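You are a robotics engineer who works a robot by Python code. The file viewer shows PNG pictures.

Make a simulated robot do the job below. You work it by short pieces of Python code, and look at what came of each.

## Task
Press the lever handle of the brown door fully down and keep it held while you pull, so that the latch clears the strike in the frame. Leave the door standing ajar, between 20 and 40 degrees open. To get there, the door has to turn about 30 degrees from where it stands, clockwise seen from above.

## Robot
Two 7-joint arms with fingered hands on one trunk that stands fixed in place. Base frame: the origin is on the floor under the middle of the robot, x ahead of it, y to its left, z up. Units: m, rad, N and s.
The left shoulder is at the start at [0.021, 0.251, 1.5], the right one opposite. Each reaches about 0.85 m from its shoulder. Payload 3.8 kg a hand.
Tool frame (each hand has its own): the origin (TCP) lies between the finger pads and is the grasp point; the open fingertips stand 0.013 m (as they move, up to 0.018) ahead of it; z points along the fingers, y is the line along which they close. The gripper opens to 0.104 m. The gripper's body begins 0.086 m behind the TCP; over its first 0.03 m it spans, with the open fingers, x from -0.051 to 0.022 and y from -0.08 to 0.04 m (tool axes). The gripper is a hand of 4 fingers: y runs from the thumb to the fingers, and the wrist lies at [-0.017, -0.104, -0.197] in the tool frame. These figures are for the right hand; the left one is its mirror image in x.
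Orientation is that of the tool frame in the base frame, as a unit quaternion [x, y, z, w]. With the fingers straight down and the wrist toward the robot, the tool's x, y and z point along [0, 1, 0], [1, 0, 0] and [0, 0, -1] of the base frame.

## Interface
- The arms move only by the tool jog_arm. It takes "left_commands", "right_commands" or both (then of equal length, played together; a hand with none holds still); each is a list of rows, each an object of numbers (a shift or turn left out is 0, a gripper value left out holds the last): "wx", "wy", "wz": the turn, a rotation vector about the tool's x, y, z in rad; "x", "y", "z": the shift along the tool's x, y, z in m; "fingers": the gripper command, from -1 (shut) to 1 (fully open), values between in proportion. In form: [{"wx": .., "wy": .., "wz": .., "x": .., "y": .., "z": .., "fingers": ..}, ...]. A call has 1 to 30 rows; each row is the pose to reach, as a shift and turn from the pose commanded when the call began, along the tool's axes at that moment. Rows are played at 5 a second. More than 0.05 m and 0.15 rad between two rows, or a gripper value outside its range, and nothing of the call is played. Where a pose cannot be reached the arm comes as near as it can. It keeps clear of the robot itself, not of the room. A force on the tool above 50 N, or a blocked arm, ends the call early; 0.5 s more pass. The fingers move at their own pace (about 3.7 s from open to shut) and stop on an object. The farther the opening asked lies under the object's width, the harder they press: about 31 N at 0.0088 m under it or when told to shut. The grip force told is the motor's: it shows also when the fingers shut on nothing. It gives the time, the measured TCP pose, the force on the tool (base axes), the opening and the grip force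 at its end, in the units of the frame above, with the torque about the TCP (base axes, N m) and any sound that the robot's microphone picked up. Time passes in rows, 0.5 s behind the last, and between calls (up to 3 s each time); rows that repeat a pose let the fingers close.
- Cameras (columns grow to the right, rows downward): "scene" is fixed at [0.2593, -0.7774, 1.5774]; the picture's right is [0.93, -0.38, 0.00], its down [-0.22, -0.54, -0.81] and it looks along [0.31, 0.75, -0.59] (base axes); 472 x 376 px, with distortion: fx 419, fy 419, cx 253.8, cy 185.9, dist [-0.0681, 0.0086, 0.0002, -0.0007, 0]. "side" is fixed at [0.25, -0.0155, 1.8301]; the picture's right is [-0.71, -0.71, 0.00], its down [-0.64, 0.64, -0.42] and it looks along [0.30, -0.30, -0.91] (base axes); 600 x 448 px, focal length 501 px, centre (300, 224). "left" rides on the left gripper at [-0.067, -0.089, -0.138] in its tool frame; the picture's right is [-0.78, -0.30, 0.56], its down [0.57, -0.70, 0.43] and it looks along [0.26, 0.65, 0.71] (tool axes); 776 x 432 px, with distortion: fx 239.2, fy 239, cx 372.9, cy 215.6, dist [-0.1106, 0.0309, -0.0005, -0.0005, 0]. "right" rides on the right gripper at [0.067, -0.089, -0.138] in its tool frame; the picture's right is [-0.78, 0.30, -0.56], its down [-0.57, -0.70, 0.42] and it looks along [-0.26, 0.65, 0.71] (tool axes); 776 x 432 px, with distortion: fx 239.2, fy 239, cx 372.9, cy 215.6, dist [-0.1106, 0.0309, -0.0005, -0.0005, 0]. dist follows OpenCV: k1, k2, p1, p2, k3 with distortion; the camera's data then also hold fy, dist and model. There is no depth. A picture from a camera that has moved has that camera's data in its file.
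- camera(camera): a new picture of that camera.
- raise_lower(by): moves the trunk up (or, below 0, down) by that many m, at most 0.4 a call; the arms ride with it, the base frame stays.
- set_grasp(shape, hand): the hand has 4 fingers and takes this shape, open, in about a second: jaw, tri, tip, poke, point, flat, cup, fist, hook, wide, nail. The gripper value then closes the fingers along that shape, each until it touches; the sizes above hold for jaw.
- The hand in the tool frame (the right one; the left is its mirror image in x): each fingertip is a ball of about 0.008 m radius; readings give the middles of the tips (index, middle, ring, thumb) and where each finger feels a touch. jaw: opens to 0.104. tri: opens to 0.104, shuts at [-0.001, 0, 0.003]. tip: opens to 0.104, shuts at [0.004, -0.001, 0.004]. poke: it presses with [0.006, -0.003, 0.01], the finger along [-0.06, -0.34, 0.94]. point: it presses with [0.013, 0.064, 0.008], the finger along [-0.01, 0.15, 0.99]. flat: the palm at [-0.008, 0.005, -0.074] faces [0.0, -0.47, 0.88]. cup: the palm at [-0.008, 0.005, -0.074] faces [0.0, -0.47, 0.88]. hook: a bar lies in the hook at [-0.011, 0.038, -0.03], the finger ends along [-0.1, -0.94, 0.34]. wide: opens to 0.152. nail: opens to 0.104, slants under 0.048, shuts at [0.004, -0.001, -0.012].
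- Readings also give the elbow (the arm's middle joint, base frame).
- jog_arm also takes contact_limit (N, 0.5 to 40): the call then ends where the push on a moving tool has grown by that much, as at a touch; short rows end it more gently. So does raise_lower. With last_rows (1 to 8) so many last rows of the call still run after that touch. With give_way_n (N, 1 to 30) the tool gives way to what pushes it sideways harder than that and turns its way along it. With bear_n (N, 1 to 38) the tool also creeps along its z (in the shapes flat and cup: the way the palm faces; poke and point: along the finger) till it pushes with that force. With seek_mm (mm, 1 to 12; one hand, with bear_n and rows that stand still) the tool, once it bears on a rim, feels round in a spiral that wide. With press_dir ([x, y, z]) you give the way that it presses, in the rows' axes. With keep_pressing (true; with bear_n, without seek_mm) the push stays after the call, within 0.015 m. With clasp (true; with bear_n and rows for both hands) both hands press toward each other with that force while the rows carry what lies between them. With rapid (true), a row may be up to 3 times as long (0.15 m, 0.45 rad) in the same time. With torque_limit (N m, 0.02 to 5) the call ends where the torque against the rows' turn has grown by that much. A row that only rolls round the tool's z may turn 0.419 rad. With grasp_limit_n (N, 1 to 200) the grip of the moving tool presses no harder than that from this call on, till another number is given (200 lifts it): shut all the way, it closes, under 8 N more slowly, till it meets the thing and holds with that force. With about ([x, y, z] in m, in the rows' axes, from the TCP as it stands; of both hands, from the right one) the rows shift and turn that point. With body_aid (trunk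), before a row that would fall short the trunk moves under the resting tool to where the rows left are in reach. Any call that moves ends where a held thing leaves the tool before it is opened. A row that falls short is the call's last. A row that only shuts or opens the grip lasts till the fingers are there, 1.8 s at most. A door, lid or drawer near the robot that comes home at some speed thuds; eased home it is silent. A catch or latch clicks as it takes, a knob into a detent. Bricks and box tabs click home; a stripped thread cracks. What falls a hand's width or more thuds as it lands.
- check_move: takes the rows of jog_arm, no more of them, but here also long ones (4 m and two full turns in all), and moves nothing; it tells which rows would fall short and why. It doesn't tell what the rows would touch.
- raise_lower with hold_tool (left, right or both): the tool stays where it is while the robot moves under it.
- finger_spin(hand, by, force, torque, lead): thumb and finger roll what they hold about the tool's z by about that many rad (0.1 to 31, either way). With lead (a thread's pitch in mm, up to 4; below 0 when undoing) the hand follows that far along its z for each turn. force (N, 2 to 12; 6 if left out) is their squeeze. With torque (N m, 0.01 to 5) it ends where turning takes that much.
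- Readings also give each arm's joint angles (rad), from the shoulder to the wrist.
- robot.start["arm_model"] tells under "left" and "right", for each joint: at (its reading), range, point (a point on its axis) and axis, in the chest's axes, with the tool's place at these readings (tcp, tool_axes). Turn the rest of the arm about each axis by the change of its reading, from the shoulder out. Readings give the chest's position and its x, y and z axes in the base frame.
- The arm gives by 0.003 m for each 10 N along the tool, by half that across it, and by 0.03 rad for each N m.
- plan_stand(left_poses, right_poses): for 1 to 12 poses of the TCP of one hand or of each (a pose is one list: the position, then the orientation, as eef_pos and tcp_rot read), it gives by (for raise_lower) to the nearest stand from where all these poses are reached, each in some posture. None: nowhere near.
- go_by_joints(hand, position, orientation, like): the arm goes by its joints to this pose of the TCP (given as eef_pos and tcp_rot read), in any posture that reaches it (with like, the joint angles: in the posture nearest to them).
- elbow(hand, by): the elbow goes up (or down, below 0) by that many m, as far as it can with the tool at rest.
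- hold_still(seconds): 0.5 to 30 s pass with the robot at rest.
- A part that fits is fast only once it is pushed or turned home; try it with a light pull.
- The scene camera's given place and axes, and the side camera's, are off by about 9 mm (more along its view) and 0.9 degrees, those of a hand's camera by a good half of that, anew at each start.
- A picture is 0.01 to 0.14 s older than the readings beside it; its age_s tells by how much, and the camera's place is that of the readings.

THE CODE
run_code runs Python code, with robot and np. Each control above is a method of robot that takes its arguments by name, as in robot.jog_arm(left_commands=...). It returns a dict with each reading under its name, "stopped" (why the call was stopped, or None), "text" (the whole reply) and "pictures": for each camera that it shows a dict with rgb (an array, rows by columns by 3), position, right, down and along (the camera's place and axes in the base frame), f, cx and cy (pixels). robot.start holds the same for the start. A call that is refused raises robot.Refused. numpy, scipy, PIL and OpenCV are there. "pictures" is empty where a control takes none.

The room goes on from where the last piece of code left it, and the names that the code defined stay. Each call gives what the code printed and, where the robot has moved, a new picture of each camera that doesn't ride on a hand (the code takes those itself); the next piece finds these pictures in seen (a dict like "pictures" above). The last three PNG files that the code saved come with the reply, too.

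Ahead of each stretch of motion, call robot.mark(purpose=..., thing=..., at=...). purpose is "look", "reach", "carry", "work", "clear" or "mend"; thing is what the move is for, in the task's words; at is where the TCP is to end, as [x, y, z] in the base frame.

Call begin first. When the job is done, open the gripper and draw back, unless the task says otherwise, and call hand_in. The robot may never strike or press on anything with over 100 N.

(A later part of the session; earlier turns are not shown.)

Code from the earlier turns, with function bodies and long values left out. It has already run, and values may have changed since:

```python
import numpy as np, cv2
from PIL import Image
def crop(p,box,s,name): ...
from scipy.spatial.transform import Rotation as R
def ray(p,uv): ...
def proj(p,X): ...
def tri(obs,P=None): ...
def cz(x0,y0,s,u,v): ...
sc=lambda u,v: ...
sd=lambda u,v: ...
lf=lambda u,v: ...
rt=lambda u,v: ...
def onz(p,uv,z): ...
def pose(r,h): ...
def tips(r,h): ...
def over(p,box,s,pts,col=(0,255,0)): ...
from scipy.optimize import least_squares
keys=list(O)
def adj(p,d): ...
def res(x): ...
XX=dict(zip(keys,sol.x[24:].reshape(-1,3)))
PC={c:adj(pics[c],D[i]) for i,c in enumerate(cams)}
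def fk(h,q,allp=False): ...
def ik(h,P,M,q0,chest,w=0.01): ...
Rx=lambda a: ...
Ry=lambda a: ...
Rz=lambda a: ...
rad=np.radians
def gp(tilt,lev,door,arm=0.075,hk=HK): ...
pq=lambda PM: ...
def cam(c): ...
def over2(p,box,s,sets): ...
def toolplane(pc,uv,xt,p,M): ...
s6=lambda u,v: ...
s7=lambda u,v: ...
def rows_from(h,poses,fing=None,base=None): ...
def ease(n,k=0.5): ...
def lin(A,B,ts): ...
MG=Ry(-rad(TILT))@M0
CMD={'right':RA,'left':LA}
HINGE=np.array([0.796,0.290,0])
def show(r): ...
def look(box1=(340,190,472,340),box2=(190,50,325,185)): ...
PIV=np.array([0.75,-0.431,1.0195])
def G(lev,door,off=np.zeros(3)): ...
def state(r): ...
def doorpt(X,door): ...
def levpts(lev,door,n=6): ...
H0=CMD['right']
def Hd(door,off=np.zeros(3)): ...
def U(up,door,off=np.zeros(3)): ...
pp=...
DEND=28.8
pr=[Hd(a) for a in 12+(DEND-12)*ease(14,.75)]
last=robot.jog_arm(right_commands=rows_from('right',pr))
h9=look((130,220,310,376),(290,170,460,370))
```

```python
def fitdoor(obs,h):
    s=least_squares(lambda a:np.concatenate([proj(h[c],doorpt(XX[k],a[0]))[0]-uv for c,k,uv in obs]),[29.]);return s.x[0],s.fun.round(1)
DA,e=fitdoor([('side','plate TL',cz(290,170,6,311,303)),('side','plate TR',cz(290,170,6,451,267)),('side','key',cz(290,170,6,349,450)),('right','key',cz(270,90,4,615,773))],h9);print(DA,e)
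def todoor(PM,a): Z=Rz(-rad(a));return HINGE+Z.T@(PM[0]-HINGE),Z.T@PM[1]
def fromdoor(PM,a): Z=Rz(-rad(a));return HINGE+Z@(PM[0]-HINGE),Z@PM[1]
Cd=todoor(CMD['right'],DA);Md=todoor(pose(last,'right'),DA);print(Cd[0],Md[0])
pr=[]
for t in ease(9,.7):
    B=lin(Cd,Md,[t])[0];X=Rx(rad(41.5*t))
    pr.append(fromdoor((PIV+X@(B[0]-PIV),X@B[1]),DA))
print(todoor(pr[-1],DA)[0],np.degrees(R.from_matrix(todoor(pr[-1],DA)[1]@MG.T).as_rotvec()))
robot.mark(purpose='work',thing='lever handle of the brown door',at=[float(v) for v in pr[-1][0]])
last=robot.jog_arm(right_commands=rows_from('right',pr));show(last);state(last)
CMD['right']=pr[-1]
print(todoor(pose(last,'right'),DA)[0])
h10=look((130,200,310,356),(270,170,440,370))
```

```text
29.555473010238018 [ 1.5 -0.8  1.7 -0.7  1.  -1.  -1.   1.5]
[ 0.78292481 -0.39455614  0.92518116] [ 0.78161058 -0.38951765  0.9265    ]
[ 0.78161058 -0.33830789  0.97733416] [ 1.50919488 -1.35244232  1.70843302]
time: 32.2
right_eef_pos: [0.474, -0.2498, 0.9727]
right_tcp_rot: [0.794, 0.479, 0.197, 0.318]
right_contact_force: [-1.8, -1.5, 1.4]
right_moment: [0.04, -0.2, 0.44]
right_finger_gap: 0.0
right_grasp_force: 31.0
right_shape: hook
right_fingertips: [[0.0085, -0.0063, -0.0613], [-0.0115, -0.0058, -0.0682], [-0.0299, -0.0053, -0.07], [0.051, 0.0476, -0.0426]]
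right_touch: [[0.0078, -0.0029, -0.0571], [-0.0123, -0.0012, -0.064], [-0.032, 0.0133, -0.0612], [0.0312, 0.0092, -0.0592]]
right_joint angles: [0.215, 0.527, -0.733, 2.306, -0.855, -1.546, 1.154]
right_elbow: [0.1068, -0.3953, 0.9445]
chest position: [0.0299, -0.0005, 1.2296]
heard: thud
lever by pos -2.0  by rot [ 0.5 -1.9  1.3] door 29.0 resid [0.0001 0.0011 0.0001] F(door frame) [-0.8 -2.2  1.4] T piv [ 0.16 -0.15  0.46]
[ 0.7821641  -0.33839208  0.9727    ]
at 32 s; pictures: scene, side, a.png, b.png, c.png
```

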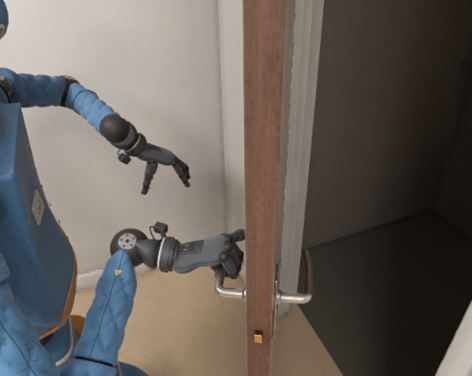

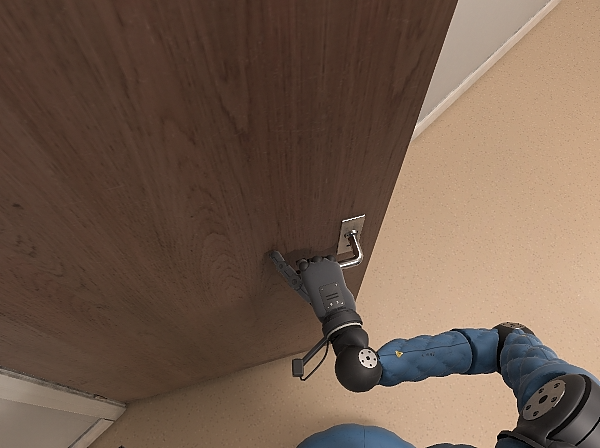

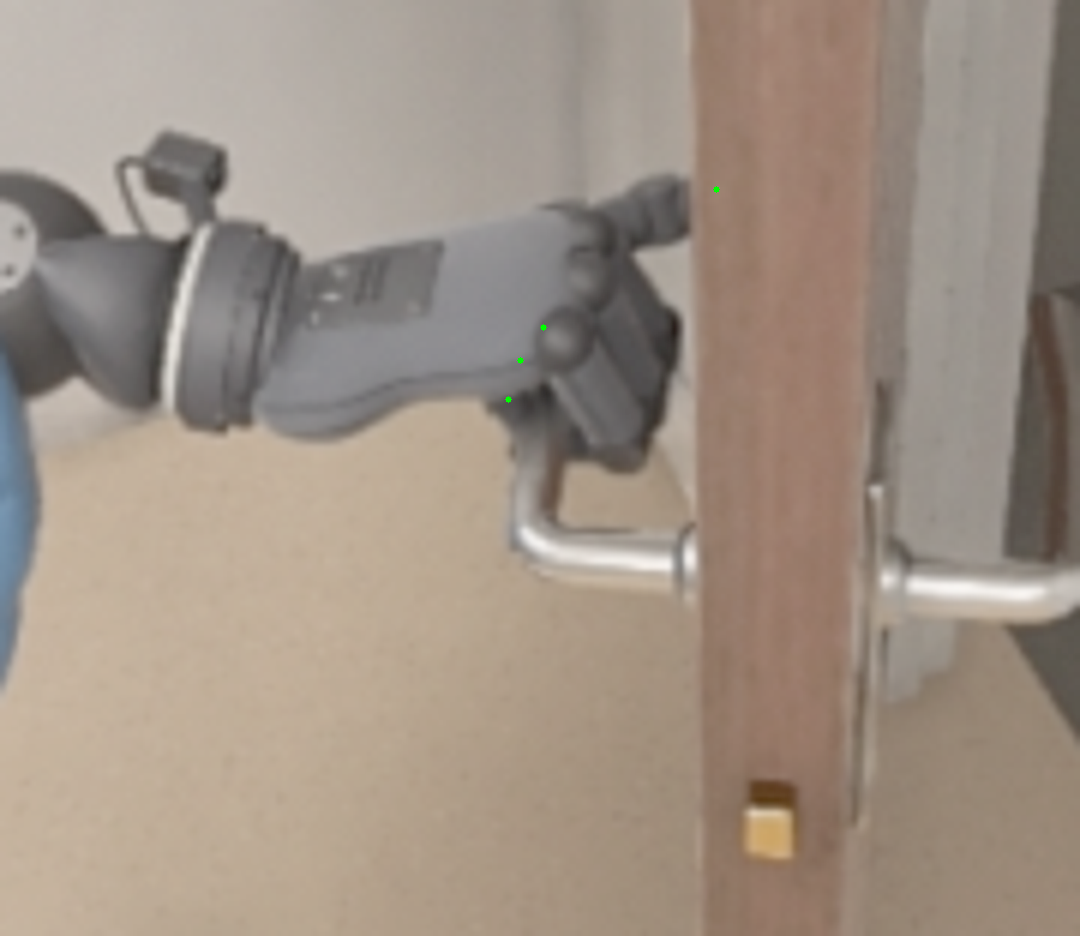

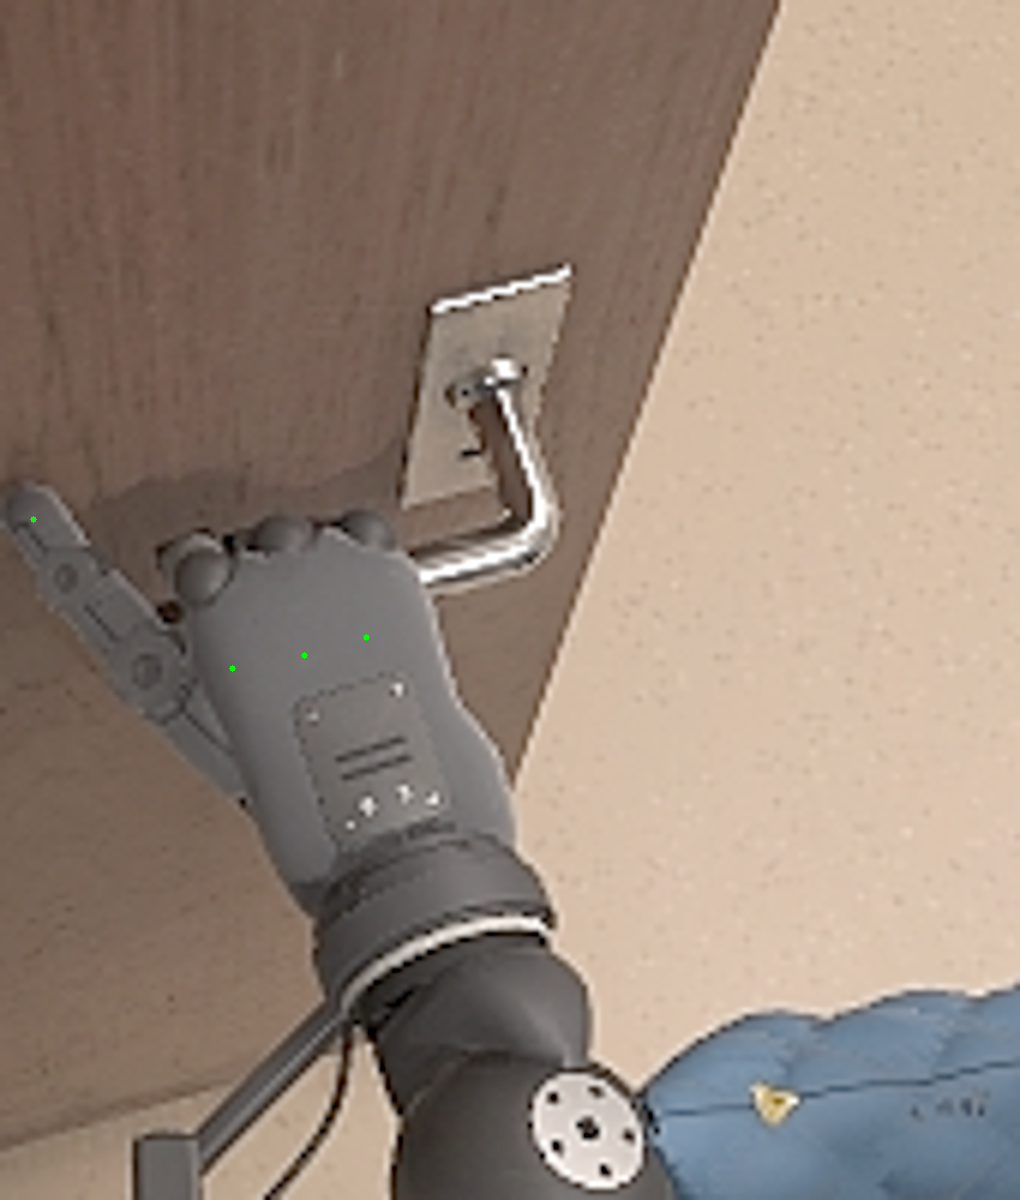

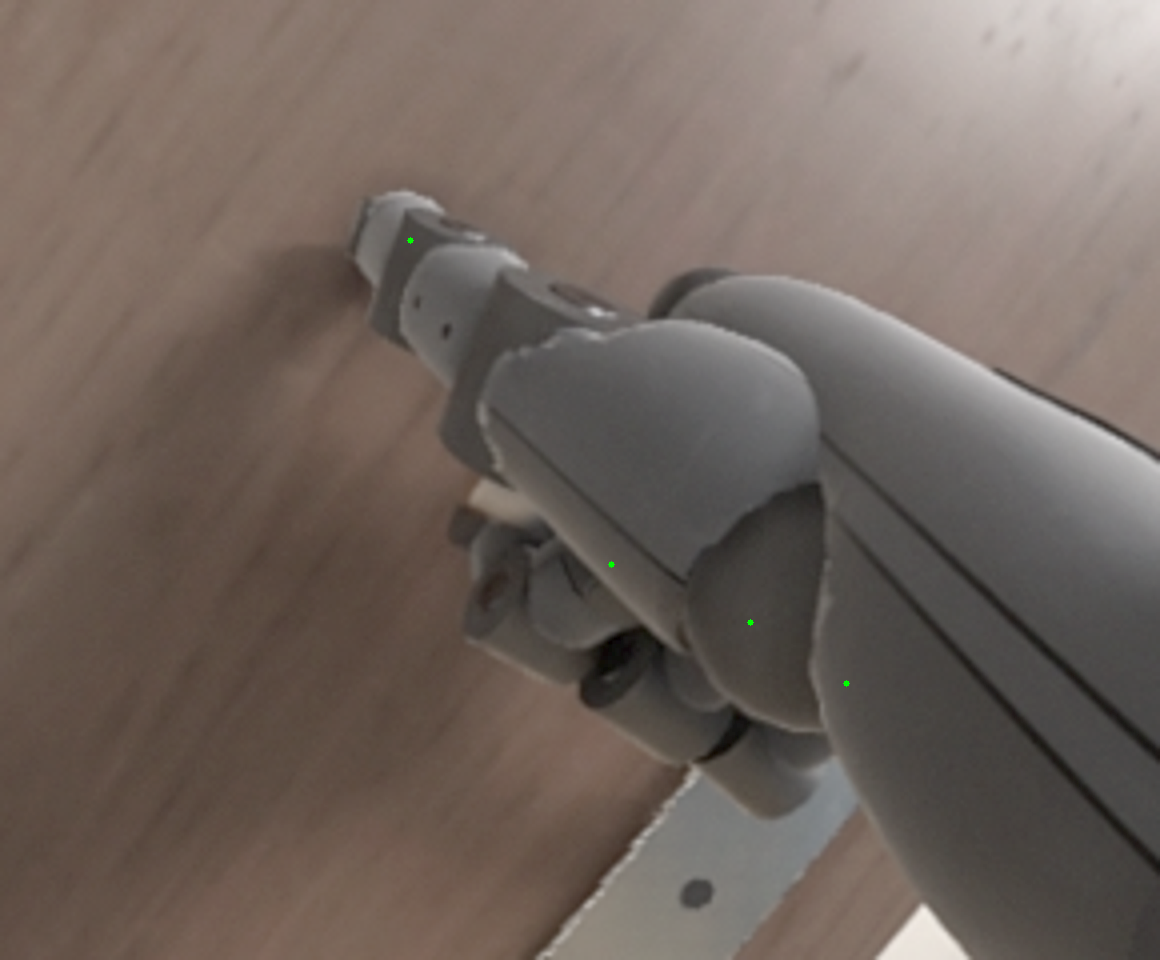

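```python
CMD['right']=pose(last,'right');Md=todoor(CMD['right'],DA)
fs=np.r_[np.linspace(-0.88,1,18),1]
xs=np.interp(fs,[-1,-0.6,0,0.4,1],[Md[0][0],0.778,0.768,0.762,0.755])
pr=[]
for f,x in zip(fs,xs):
    t=(f+1)/2;B=lin(Md,(np.array([0.755,-0.338,0.975]),MG),[t])[0];B[0][0]=x
    pr.append(fromdoor(B,DA))
robot.mark(purpose='clear',thing='lever handle of the brown door',at=[float(v) for v in pr[-1][0]])
last=robot.jog_arm(right_commands=rows_from('right',pr,fs));show(last)
CMD['right']=pr[-1]
print(todoor(pose(last,'right'),DA)[0])
h11=look((130,200,310,356),(270,170,440,370))
```

```text
time: 36.8
right_eef_pos: [0.451, -0.2326, 0.974]
right_tcp_rot: [0.809, 0.465, 0.183, 0.309]
right_contact_force: [0.4, 0.2, 0.4]
right_moment: [0.03, 0.04, 0.0]
right_finger_gap: 0.0401
right_grasp_force: 0.0
right_shape: hook
right_fingertips: [[0.0099, 0.0335, -0.0159], [-0.0108, 0.0367, -0.0099], [-0.0327, 0.0321, -0.0148], [0.0497, 0.0481, -0.0417]]
right_touch: [[0.0116, 0.0334, -0.0225], -, -, -]
right_joint angles: [0.199, 0.45, -0.775, 2.344, -0.929, -1.641, 1.094]
right_elbow: [0.1065, -0.3712, 0.9379]
chest position: [0.0304, -0.0001, 1.2296]
[ 0.75367272 -0.33477529  0.974     ]
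at 37 s; pictures: scene, side, a.png, b.png, c.png
```

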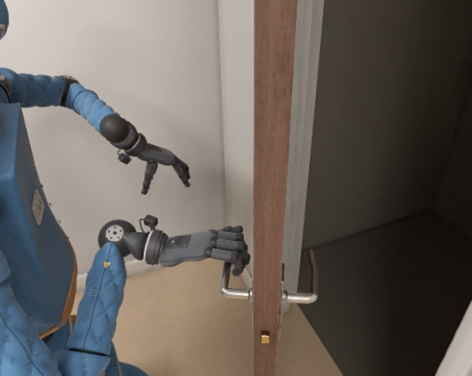

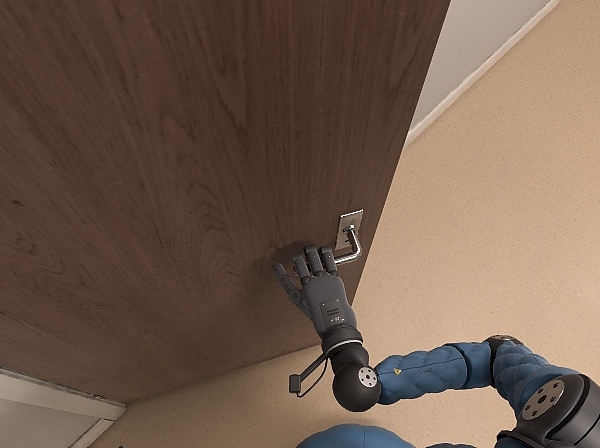

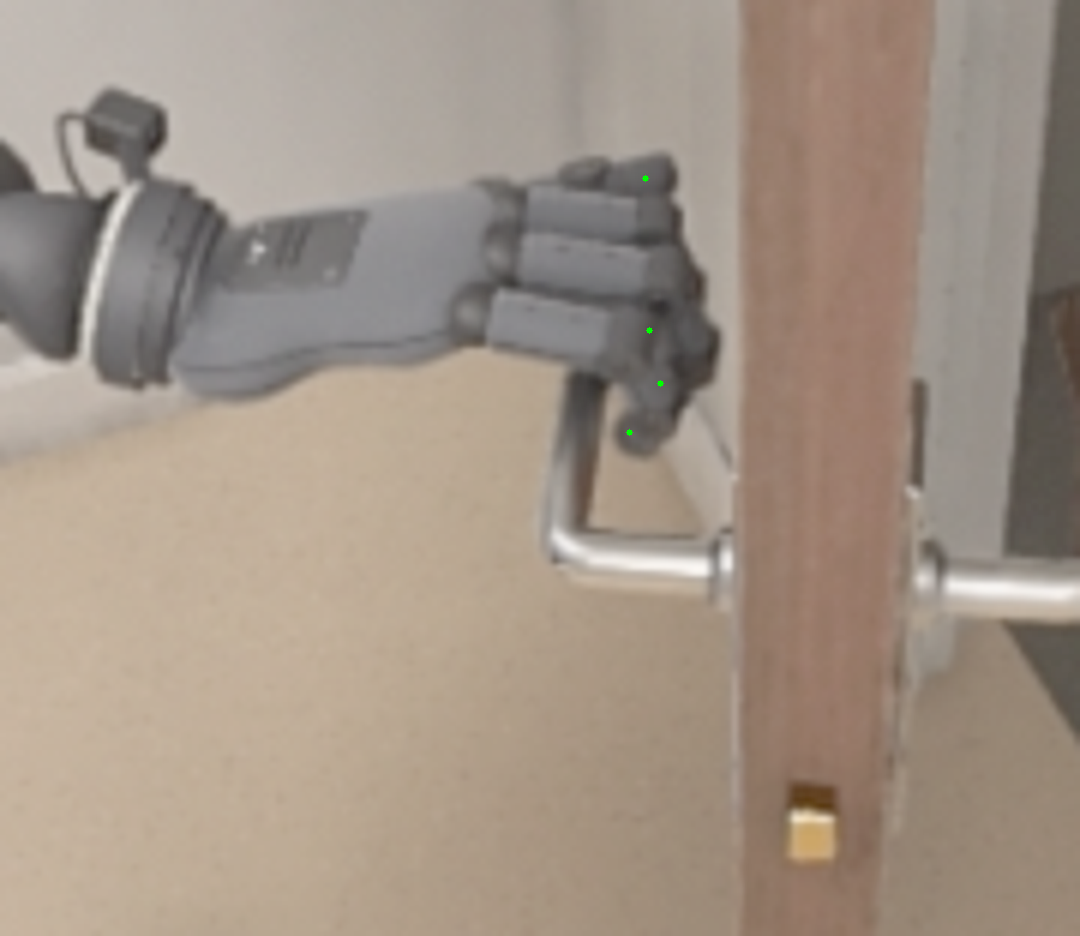

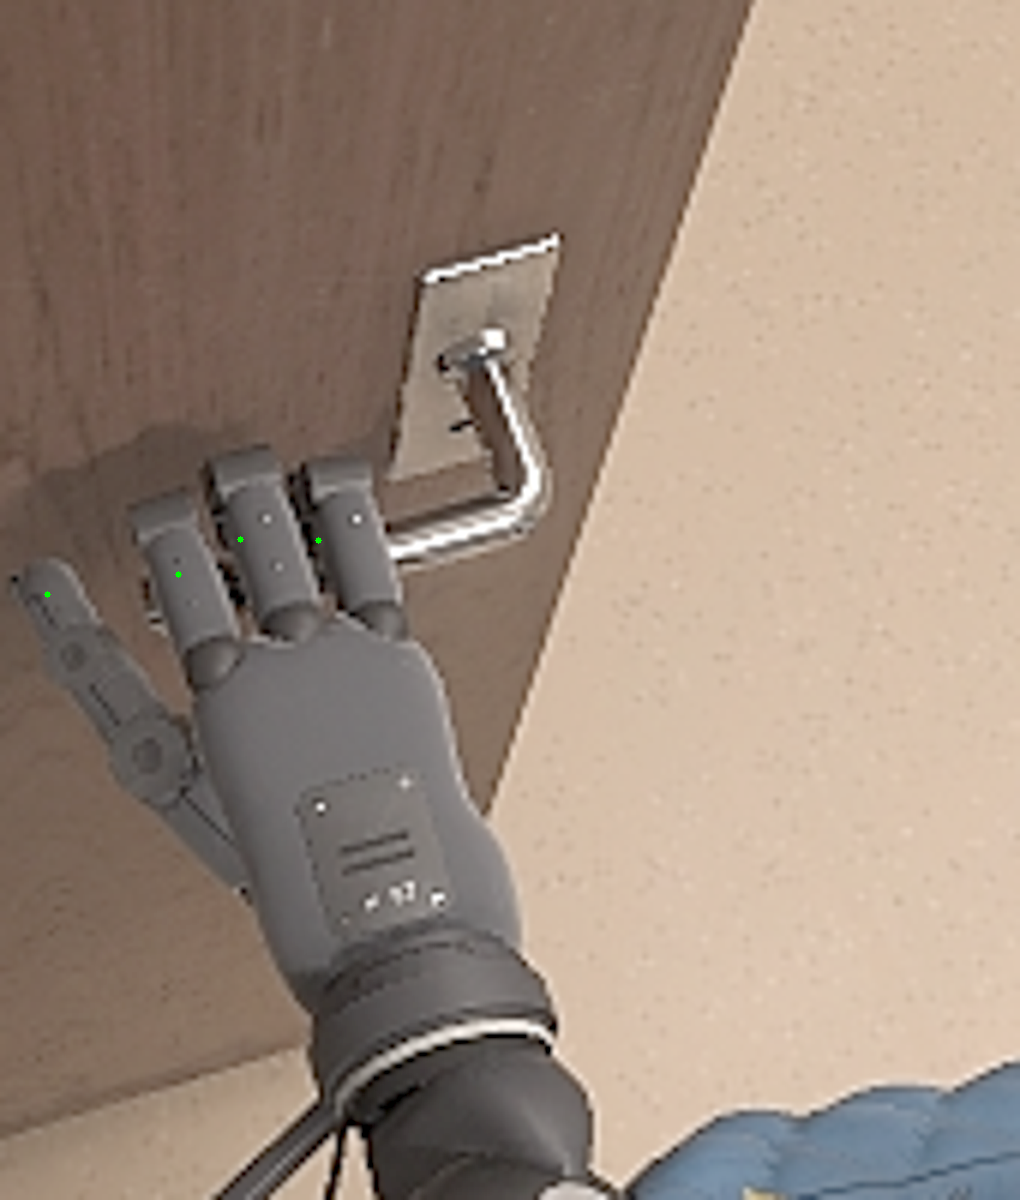

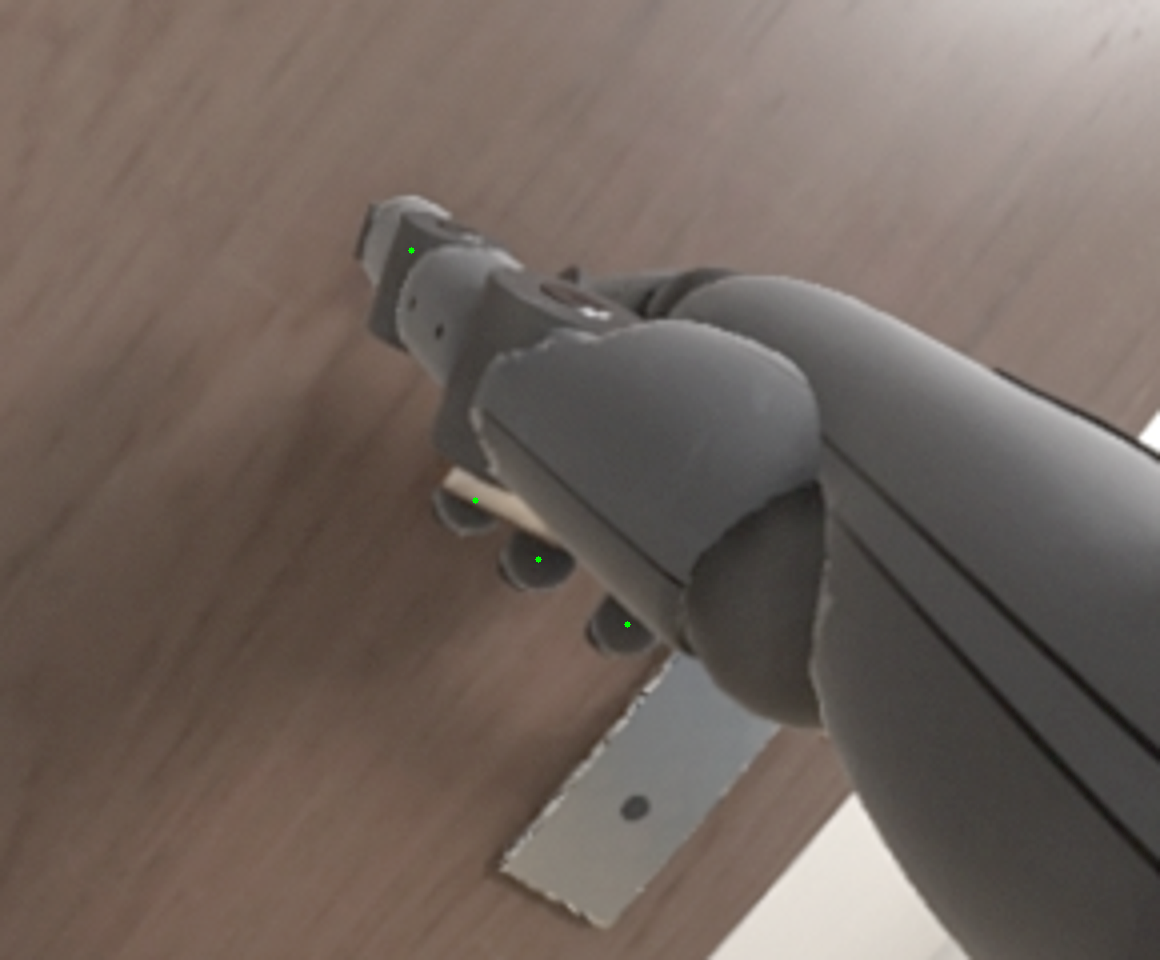

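```python
DA2,e=fitdoor([('side','plate TL',cz(270,170,6,423,276)),('side','plate TR',cz(270,170,6,560,237)),('side','key',cz(270,170,6,461,427)),('right','key',cz(270,90,4,635,808))],h11);print(DA2,e)
CMD['right']=pose(last,'right');Md=todoor(CMD['right'],DA2);print(Md[0])
WR=np.array([-.017,-.104,-.197]);y0=Md[0][1]
pr=[fromdoor((np.array([x,y0,z]),MG),DA2) for x,z in[(0.750,0.975),(0.754,0.979),(0.755,0.989),(0.755,1.002),(0.754,1.015),(0.750,1.026)]]
W0=pr[-1][0]+pr[-1][1]@WR;W1=np.array([0.25,-0.20,1.065])
for t in ease(13,.5):
    M=Rz(rad(-DA2+(40+DA2)*t))@MG;W=W0+(W1-W0)*np.array([t,t*t,t**3])
    pr.append((W-M@WR,M))
F=[[(.013,.031,-.079),(.013,.06,-.041),(.011,.051,-.019),(.01,.0335,-.016)],[(-.011,.036,-.079),(-.011,.066,-.041),(-.011,.057,-.015),(-.011,.037,-.01)],[(-.035,.031,-.082),(-.035,.058,-.046),(-.034,.05,-.02),(-.033,.032,-.015)],[(.02,-.03,-.09),(.035,.007,-.081),(.043,.032,-.052),(.05,.048,-.042)],[(-.04,-.05,-.11),(-.04,-.02,-.1),(-.04,.01,-.085),(-.035,.031,-.082)]]
HP=np.vstack([np.linspace(f[i],f[i+1],5) for f in F for i in range(3)])
LP=levpts(0,0,20)
for PM in [CMD['right']]+pr:
    P,M=todoor(PM,DA2);Q=P+HP@M.T
    print(PM[0].round(3),'door gap %.4f'%(0.803-Q[:,0].max()-.009),'lever gap %.4f'%(np.linalg.norm(Q[:,None]-LP[None],axis=2).min()-.016))
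print(robot.check_move(right_commands=rows_from('right',pr))['text'])
```

```text
28.86219074948961 [ 1.2 -0.6  1.7 -0.3  0.8 -1.3  0.8  0.2]
[ 0.74611618 -0.3342174   0.974     ]
[ 0.451 -0.233  0.974] door gap 0.0159 lever gap -0.0006
[ 0.454 -0.234  0.975] door gap 0.0117 lever gap 0.0019
[ 0.458 -0.236  0.979] door gap 0.0077 lever gap 0.0042
[ 0.459 -0.237  0.989] door gap 0.0067 lever gap 0.0054
[ 0.459 -0.237  1.002] door gap 0.0067 lever gap 0.0107
[ 0.458 -0.236  1.015] door gap 0.0077 lever gap 0.0169
[ 0.454 -0.234  1.026] door gap 0.0117 lever gap 0.0228
[ 0.458 -0.224  1.026] door gap 0.0129 lever gap 0.0239
[ 0.463 -0.209  1.026] door gap 0.0155 lever gap 0.0250
[ 0.466 -0.192  1.026] door gap 0.0201 lever gap 0.0261
[ 0.468 -0.173  1.025] door gap 0.0271 lever gap 0.0278
[ 0.468 -0.154  1.024] door gap 0.0352 lever gap 0.0361
[ 0.465 -0.134  1.023] door gap 0.0450 lever gap 0.0496
[ 0.46  -0.115  1.02 ] door gap 0.0573 lever gap 0.0651
[ 0.452 -0.098  1.016] door gap 0.0715 lever gap 0.0806
[ 0.442 -0.083  1.011] door gap 0.0868 lever gap 0.0951
[ 0.43  -0.072  1.005] door gap 0.1024 lever gap 0.1042
[ 0.419 -0.063  0.999] door gap 0.1170 lever gap 0.1093
[ 0.408 -0.056  0.993] door gap 0.1298 lever gap 0.1135
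[ 0.399 -0.053  0.988] door gap 0.1398 lever gap 0.1167
every row is in reach
right fingertips at the last pose, as now bent (base frame): [[0.406, -0.036, 1.023], [0.425, -0.048, 1.021], [0.433, -0.07, 1.021], [0.375, -0.01, 1.052]]
at 37 s; pictures: scene, side
```

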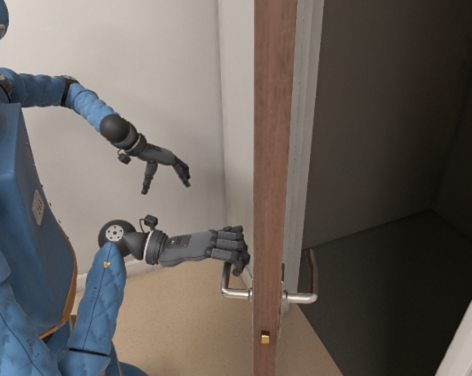

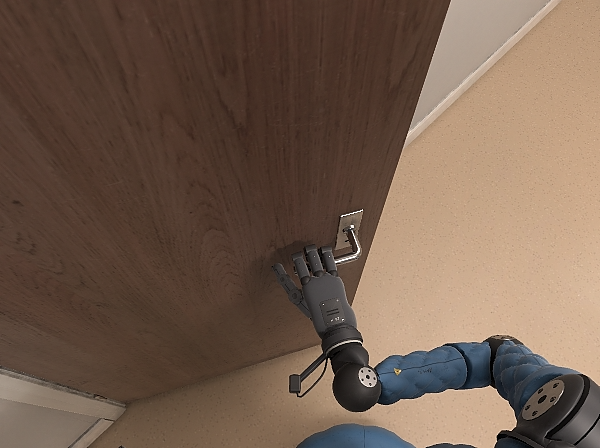

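```python
nrm=Rz(-rad(DA2))@np.array([1.,0,0])
back=[0,.001,.001,.001,.002,.003,.006,.008,.008,.007,.005,.003,.001,0,0,0,0,0,0]
pr2=[(P-nrm*b,M) for (P,M),b in zip(pr,back)]
chk=robot.check_move(right_commands=rows_from('right',pr2))['text'];print(chk)
if not chk.startswith('every row'): pr2=pr
robot.mark(purpose='clear',thing='lever handle of the brown door',at=[float(v) for v in pr2[-1][0]])
last=robot.jog_arm(right_commands=rows_from('right',pr2));print(last['text'])
CMD['right']=pr2[-1]
h12={c:cam(c) for c in ['scene','side']}
sets=[[doorpt(XX[k],DA2) for k in keys],levpts(0,DA2)]
Image.fromarray(over2(h12['side'],(270,170,440,370),5,sets)).save('a.png')
Image.fromarray(over2(h12['scene'],(60,100,340,376),4,[])).save('b.png')
```

```text
every row is in reach
right fingertips at the last pose, as now bent (base frame): [[0.406, -0.036, 1.023], [0.425, -0.048, 1.021], [0.433, -0.07, 1.021], [0.375, -0.01, 1.052]]
time: 41.0
left_eef_pos: [0.4186, 0.202, 0.901]
left_tcp_rot: [0.706, 0.708, -0.001, -0.001]
left_contact_force: [-0.2, 0.4, -0.4]
left_moment: [0.0, -0.01, -0.01]
left_finger_gap: 0.1037
left_grasp_force: 0.1
left_shape: jaw
left_fingertips: [[-0.012, 0.0594, 0.003], [0.0107, 0.0597, 0.0045], [0.0352, 0.0597, -0.0003], [0.0001, -0.0597, 0.0008]]
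left_joint angles: [0.965, 0.97, -1.325, 2.339, -2.691, 1.436, -1.789]
left_elbow: [0.2119, 0.5006, 1.1053]
right_eef_pos: [0.4012, -0.0541, 0.9889]
right_tcp_rot: [0.397, 0.846, 0.322, 0.153]
right_contact_force: [0.5, -0.4, -0.5]
right_moment: [-0.06, 0.0, -0.01]
right_finger_gap: 0.0401
right_grasp_force: 0.1
right_shape: hook
right_fingertips: [[0.0099, 0.0335, -0.0159], [-0.0108, 0.0367, -0.0099], [-0.0327, 0.0321, -0.0148], [0.0497, 0.0481, -0.0417]]
right_joint angles: [0.365, 0.812, -0.915, 2.463, -0.136, -0.717, 0.853]
right_elbow: [0.1334, -0.4661, 1.0054]
right joints allow a turn about the tool's z of: [0.873, -4.712]
trunk travel left (down, up): [-0.38, 0.376]
chest position: [0.0307, -0.0001, 1.2304]
chest axes: [[0.9971, 0.0, -0.0755], [0.0, 1.0, -0.0001], [0.0755, 0.0001, 0.9971]]
at 41 s; pictures: scene, side, a.png, b.png
```

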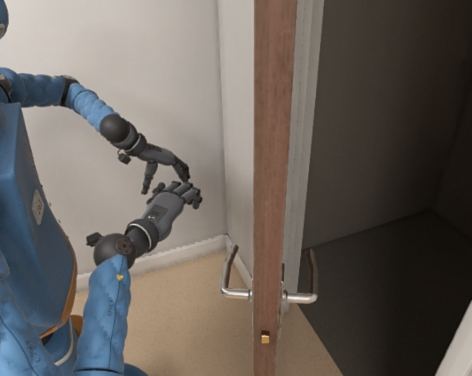

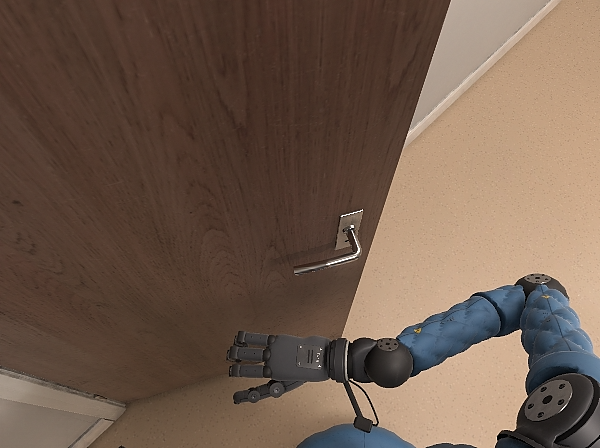

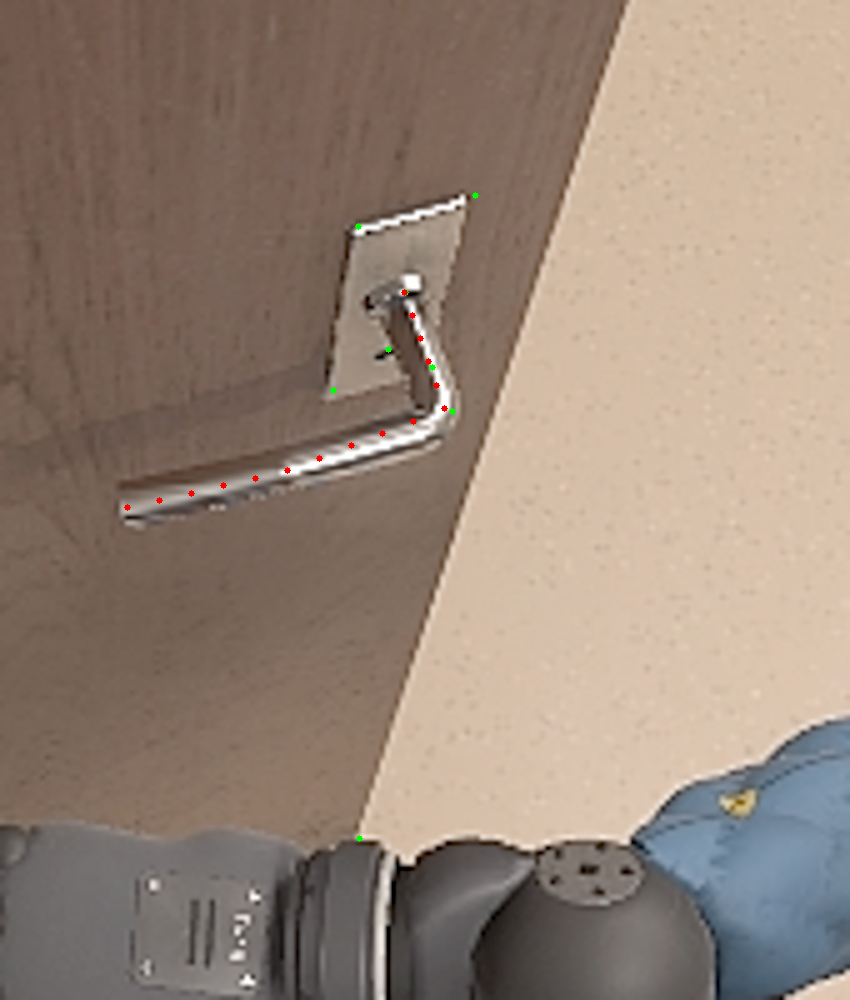

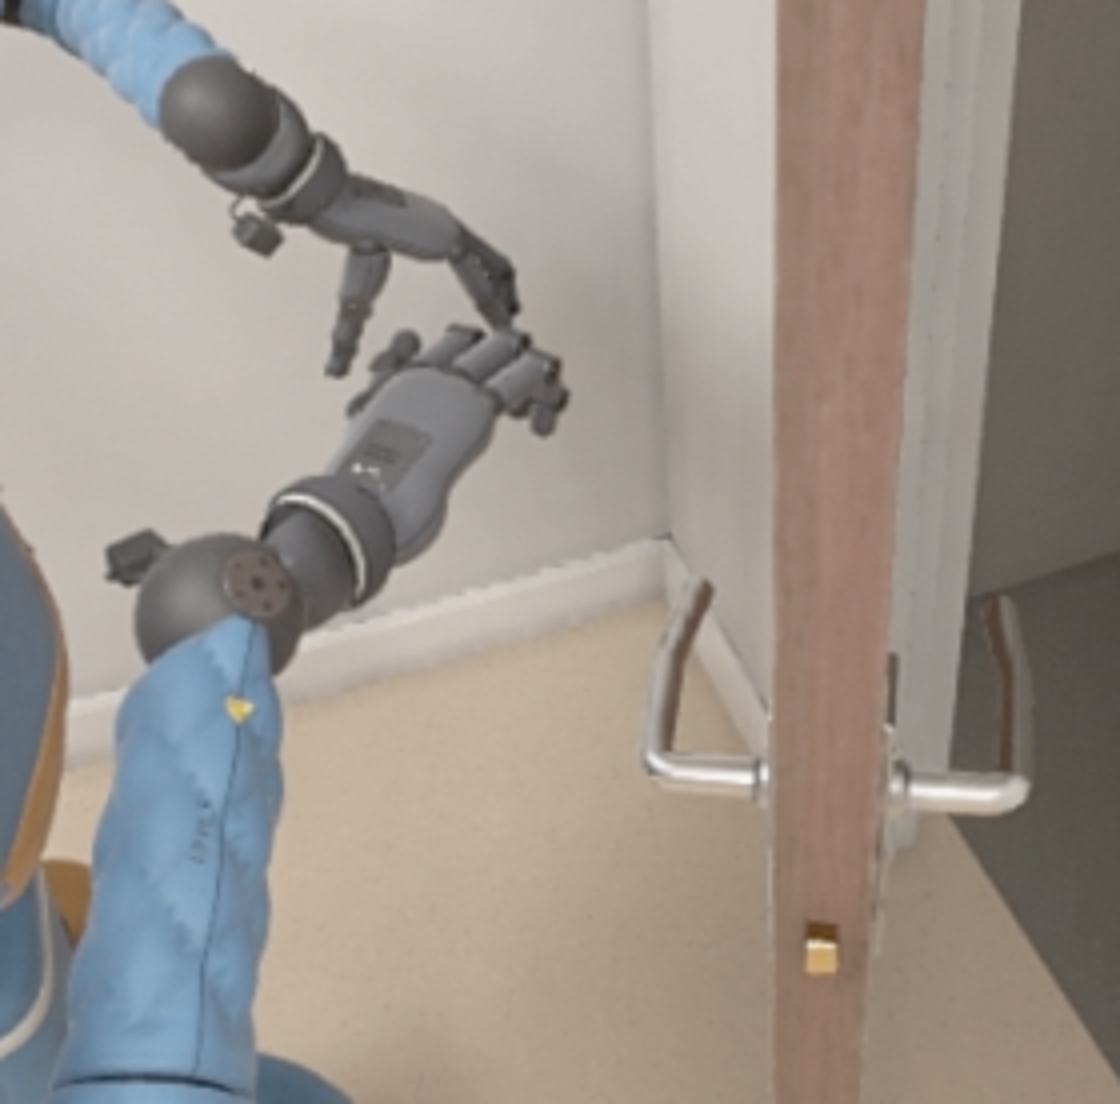

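Request:
hand_in()

```text
Handed in.
```

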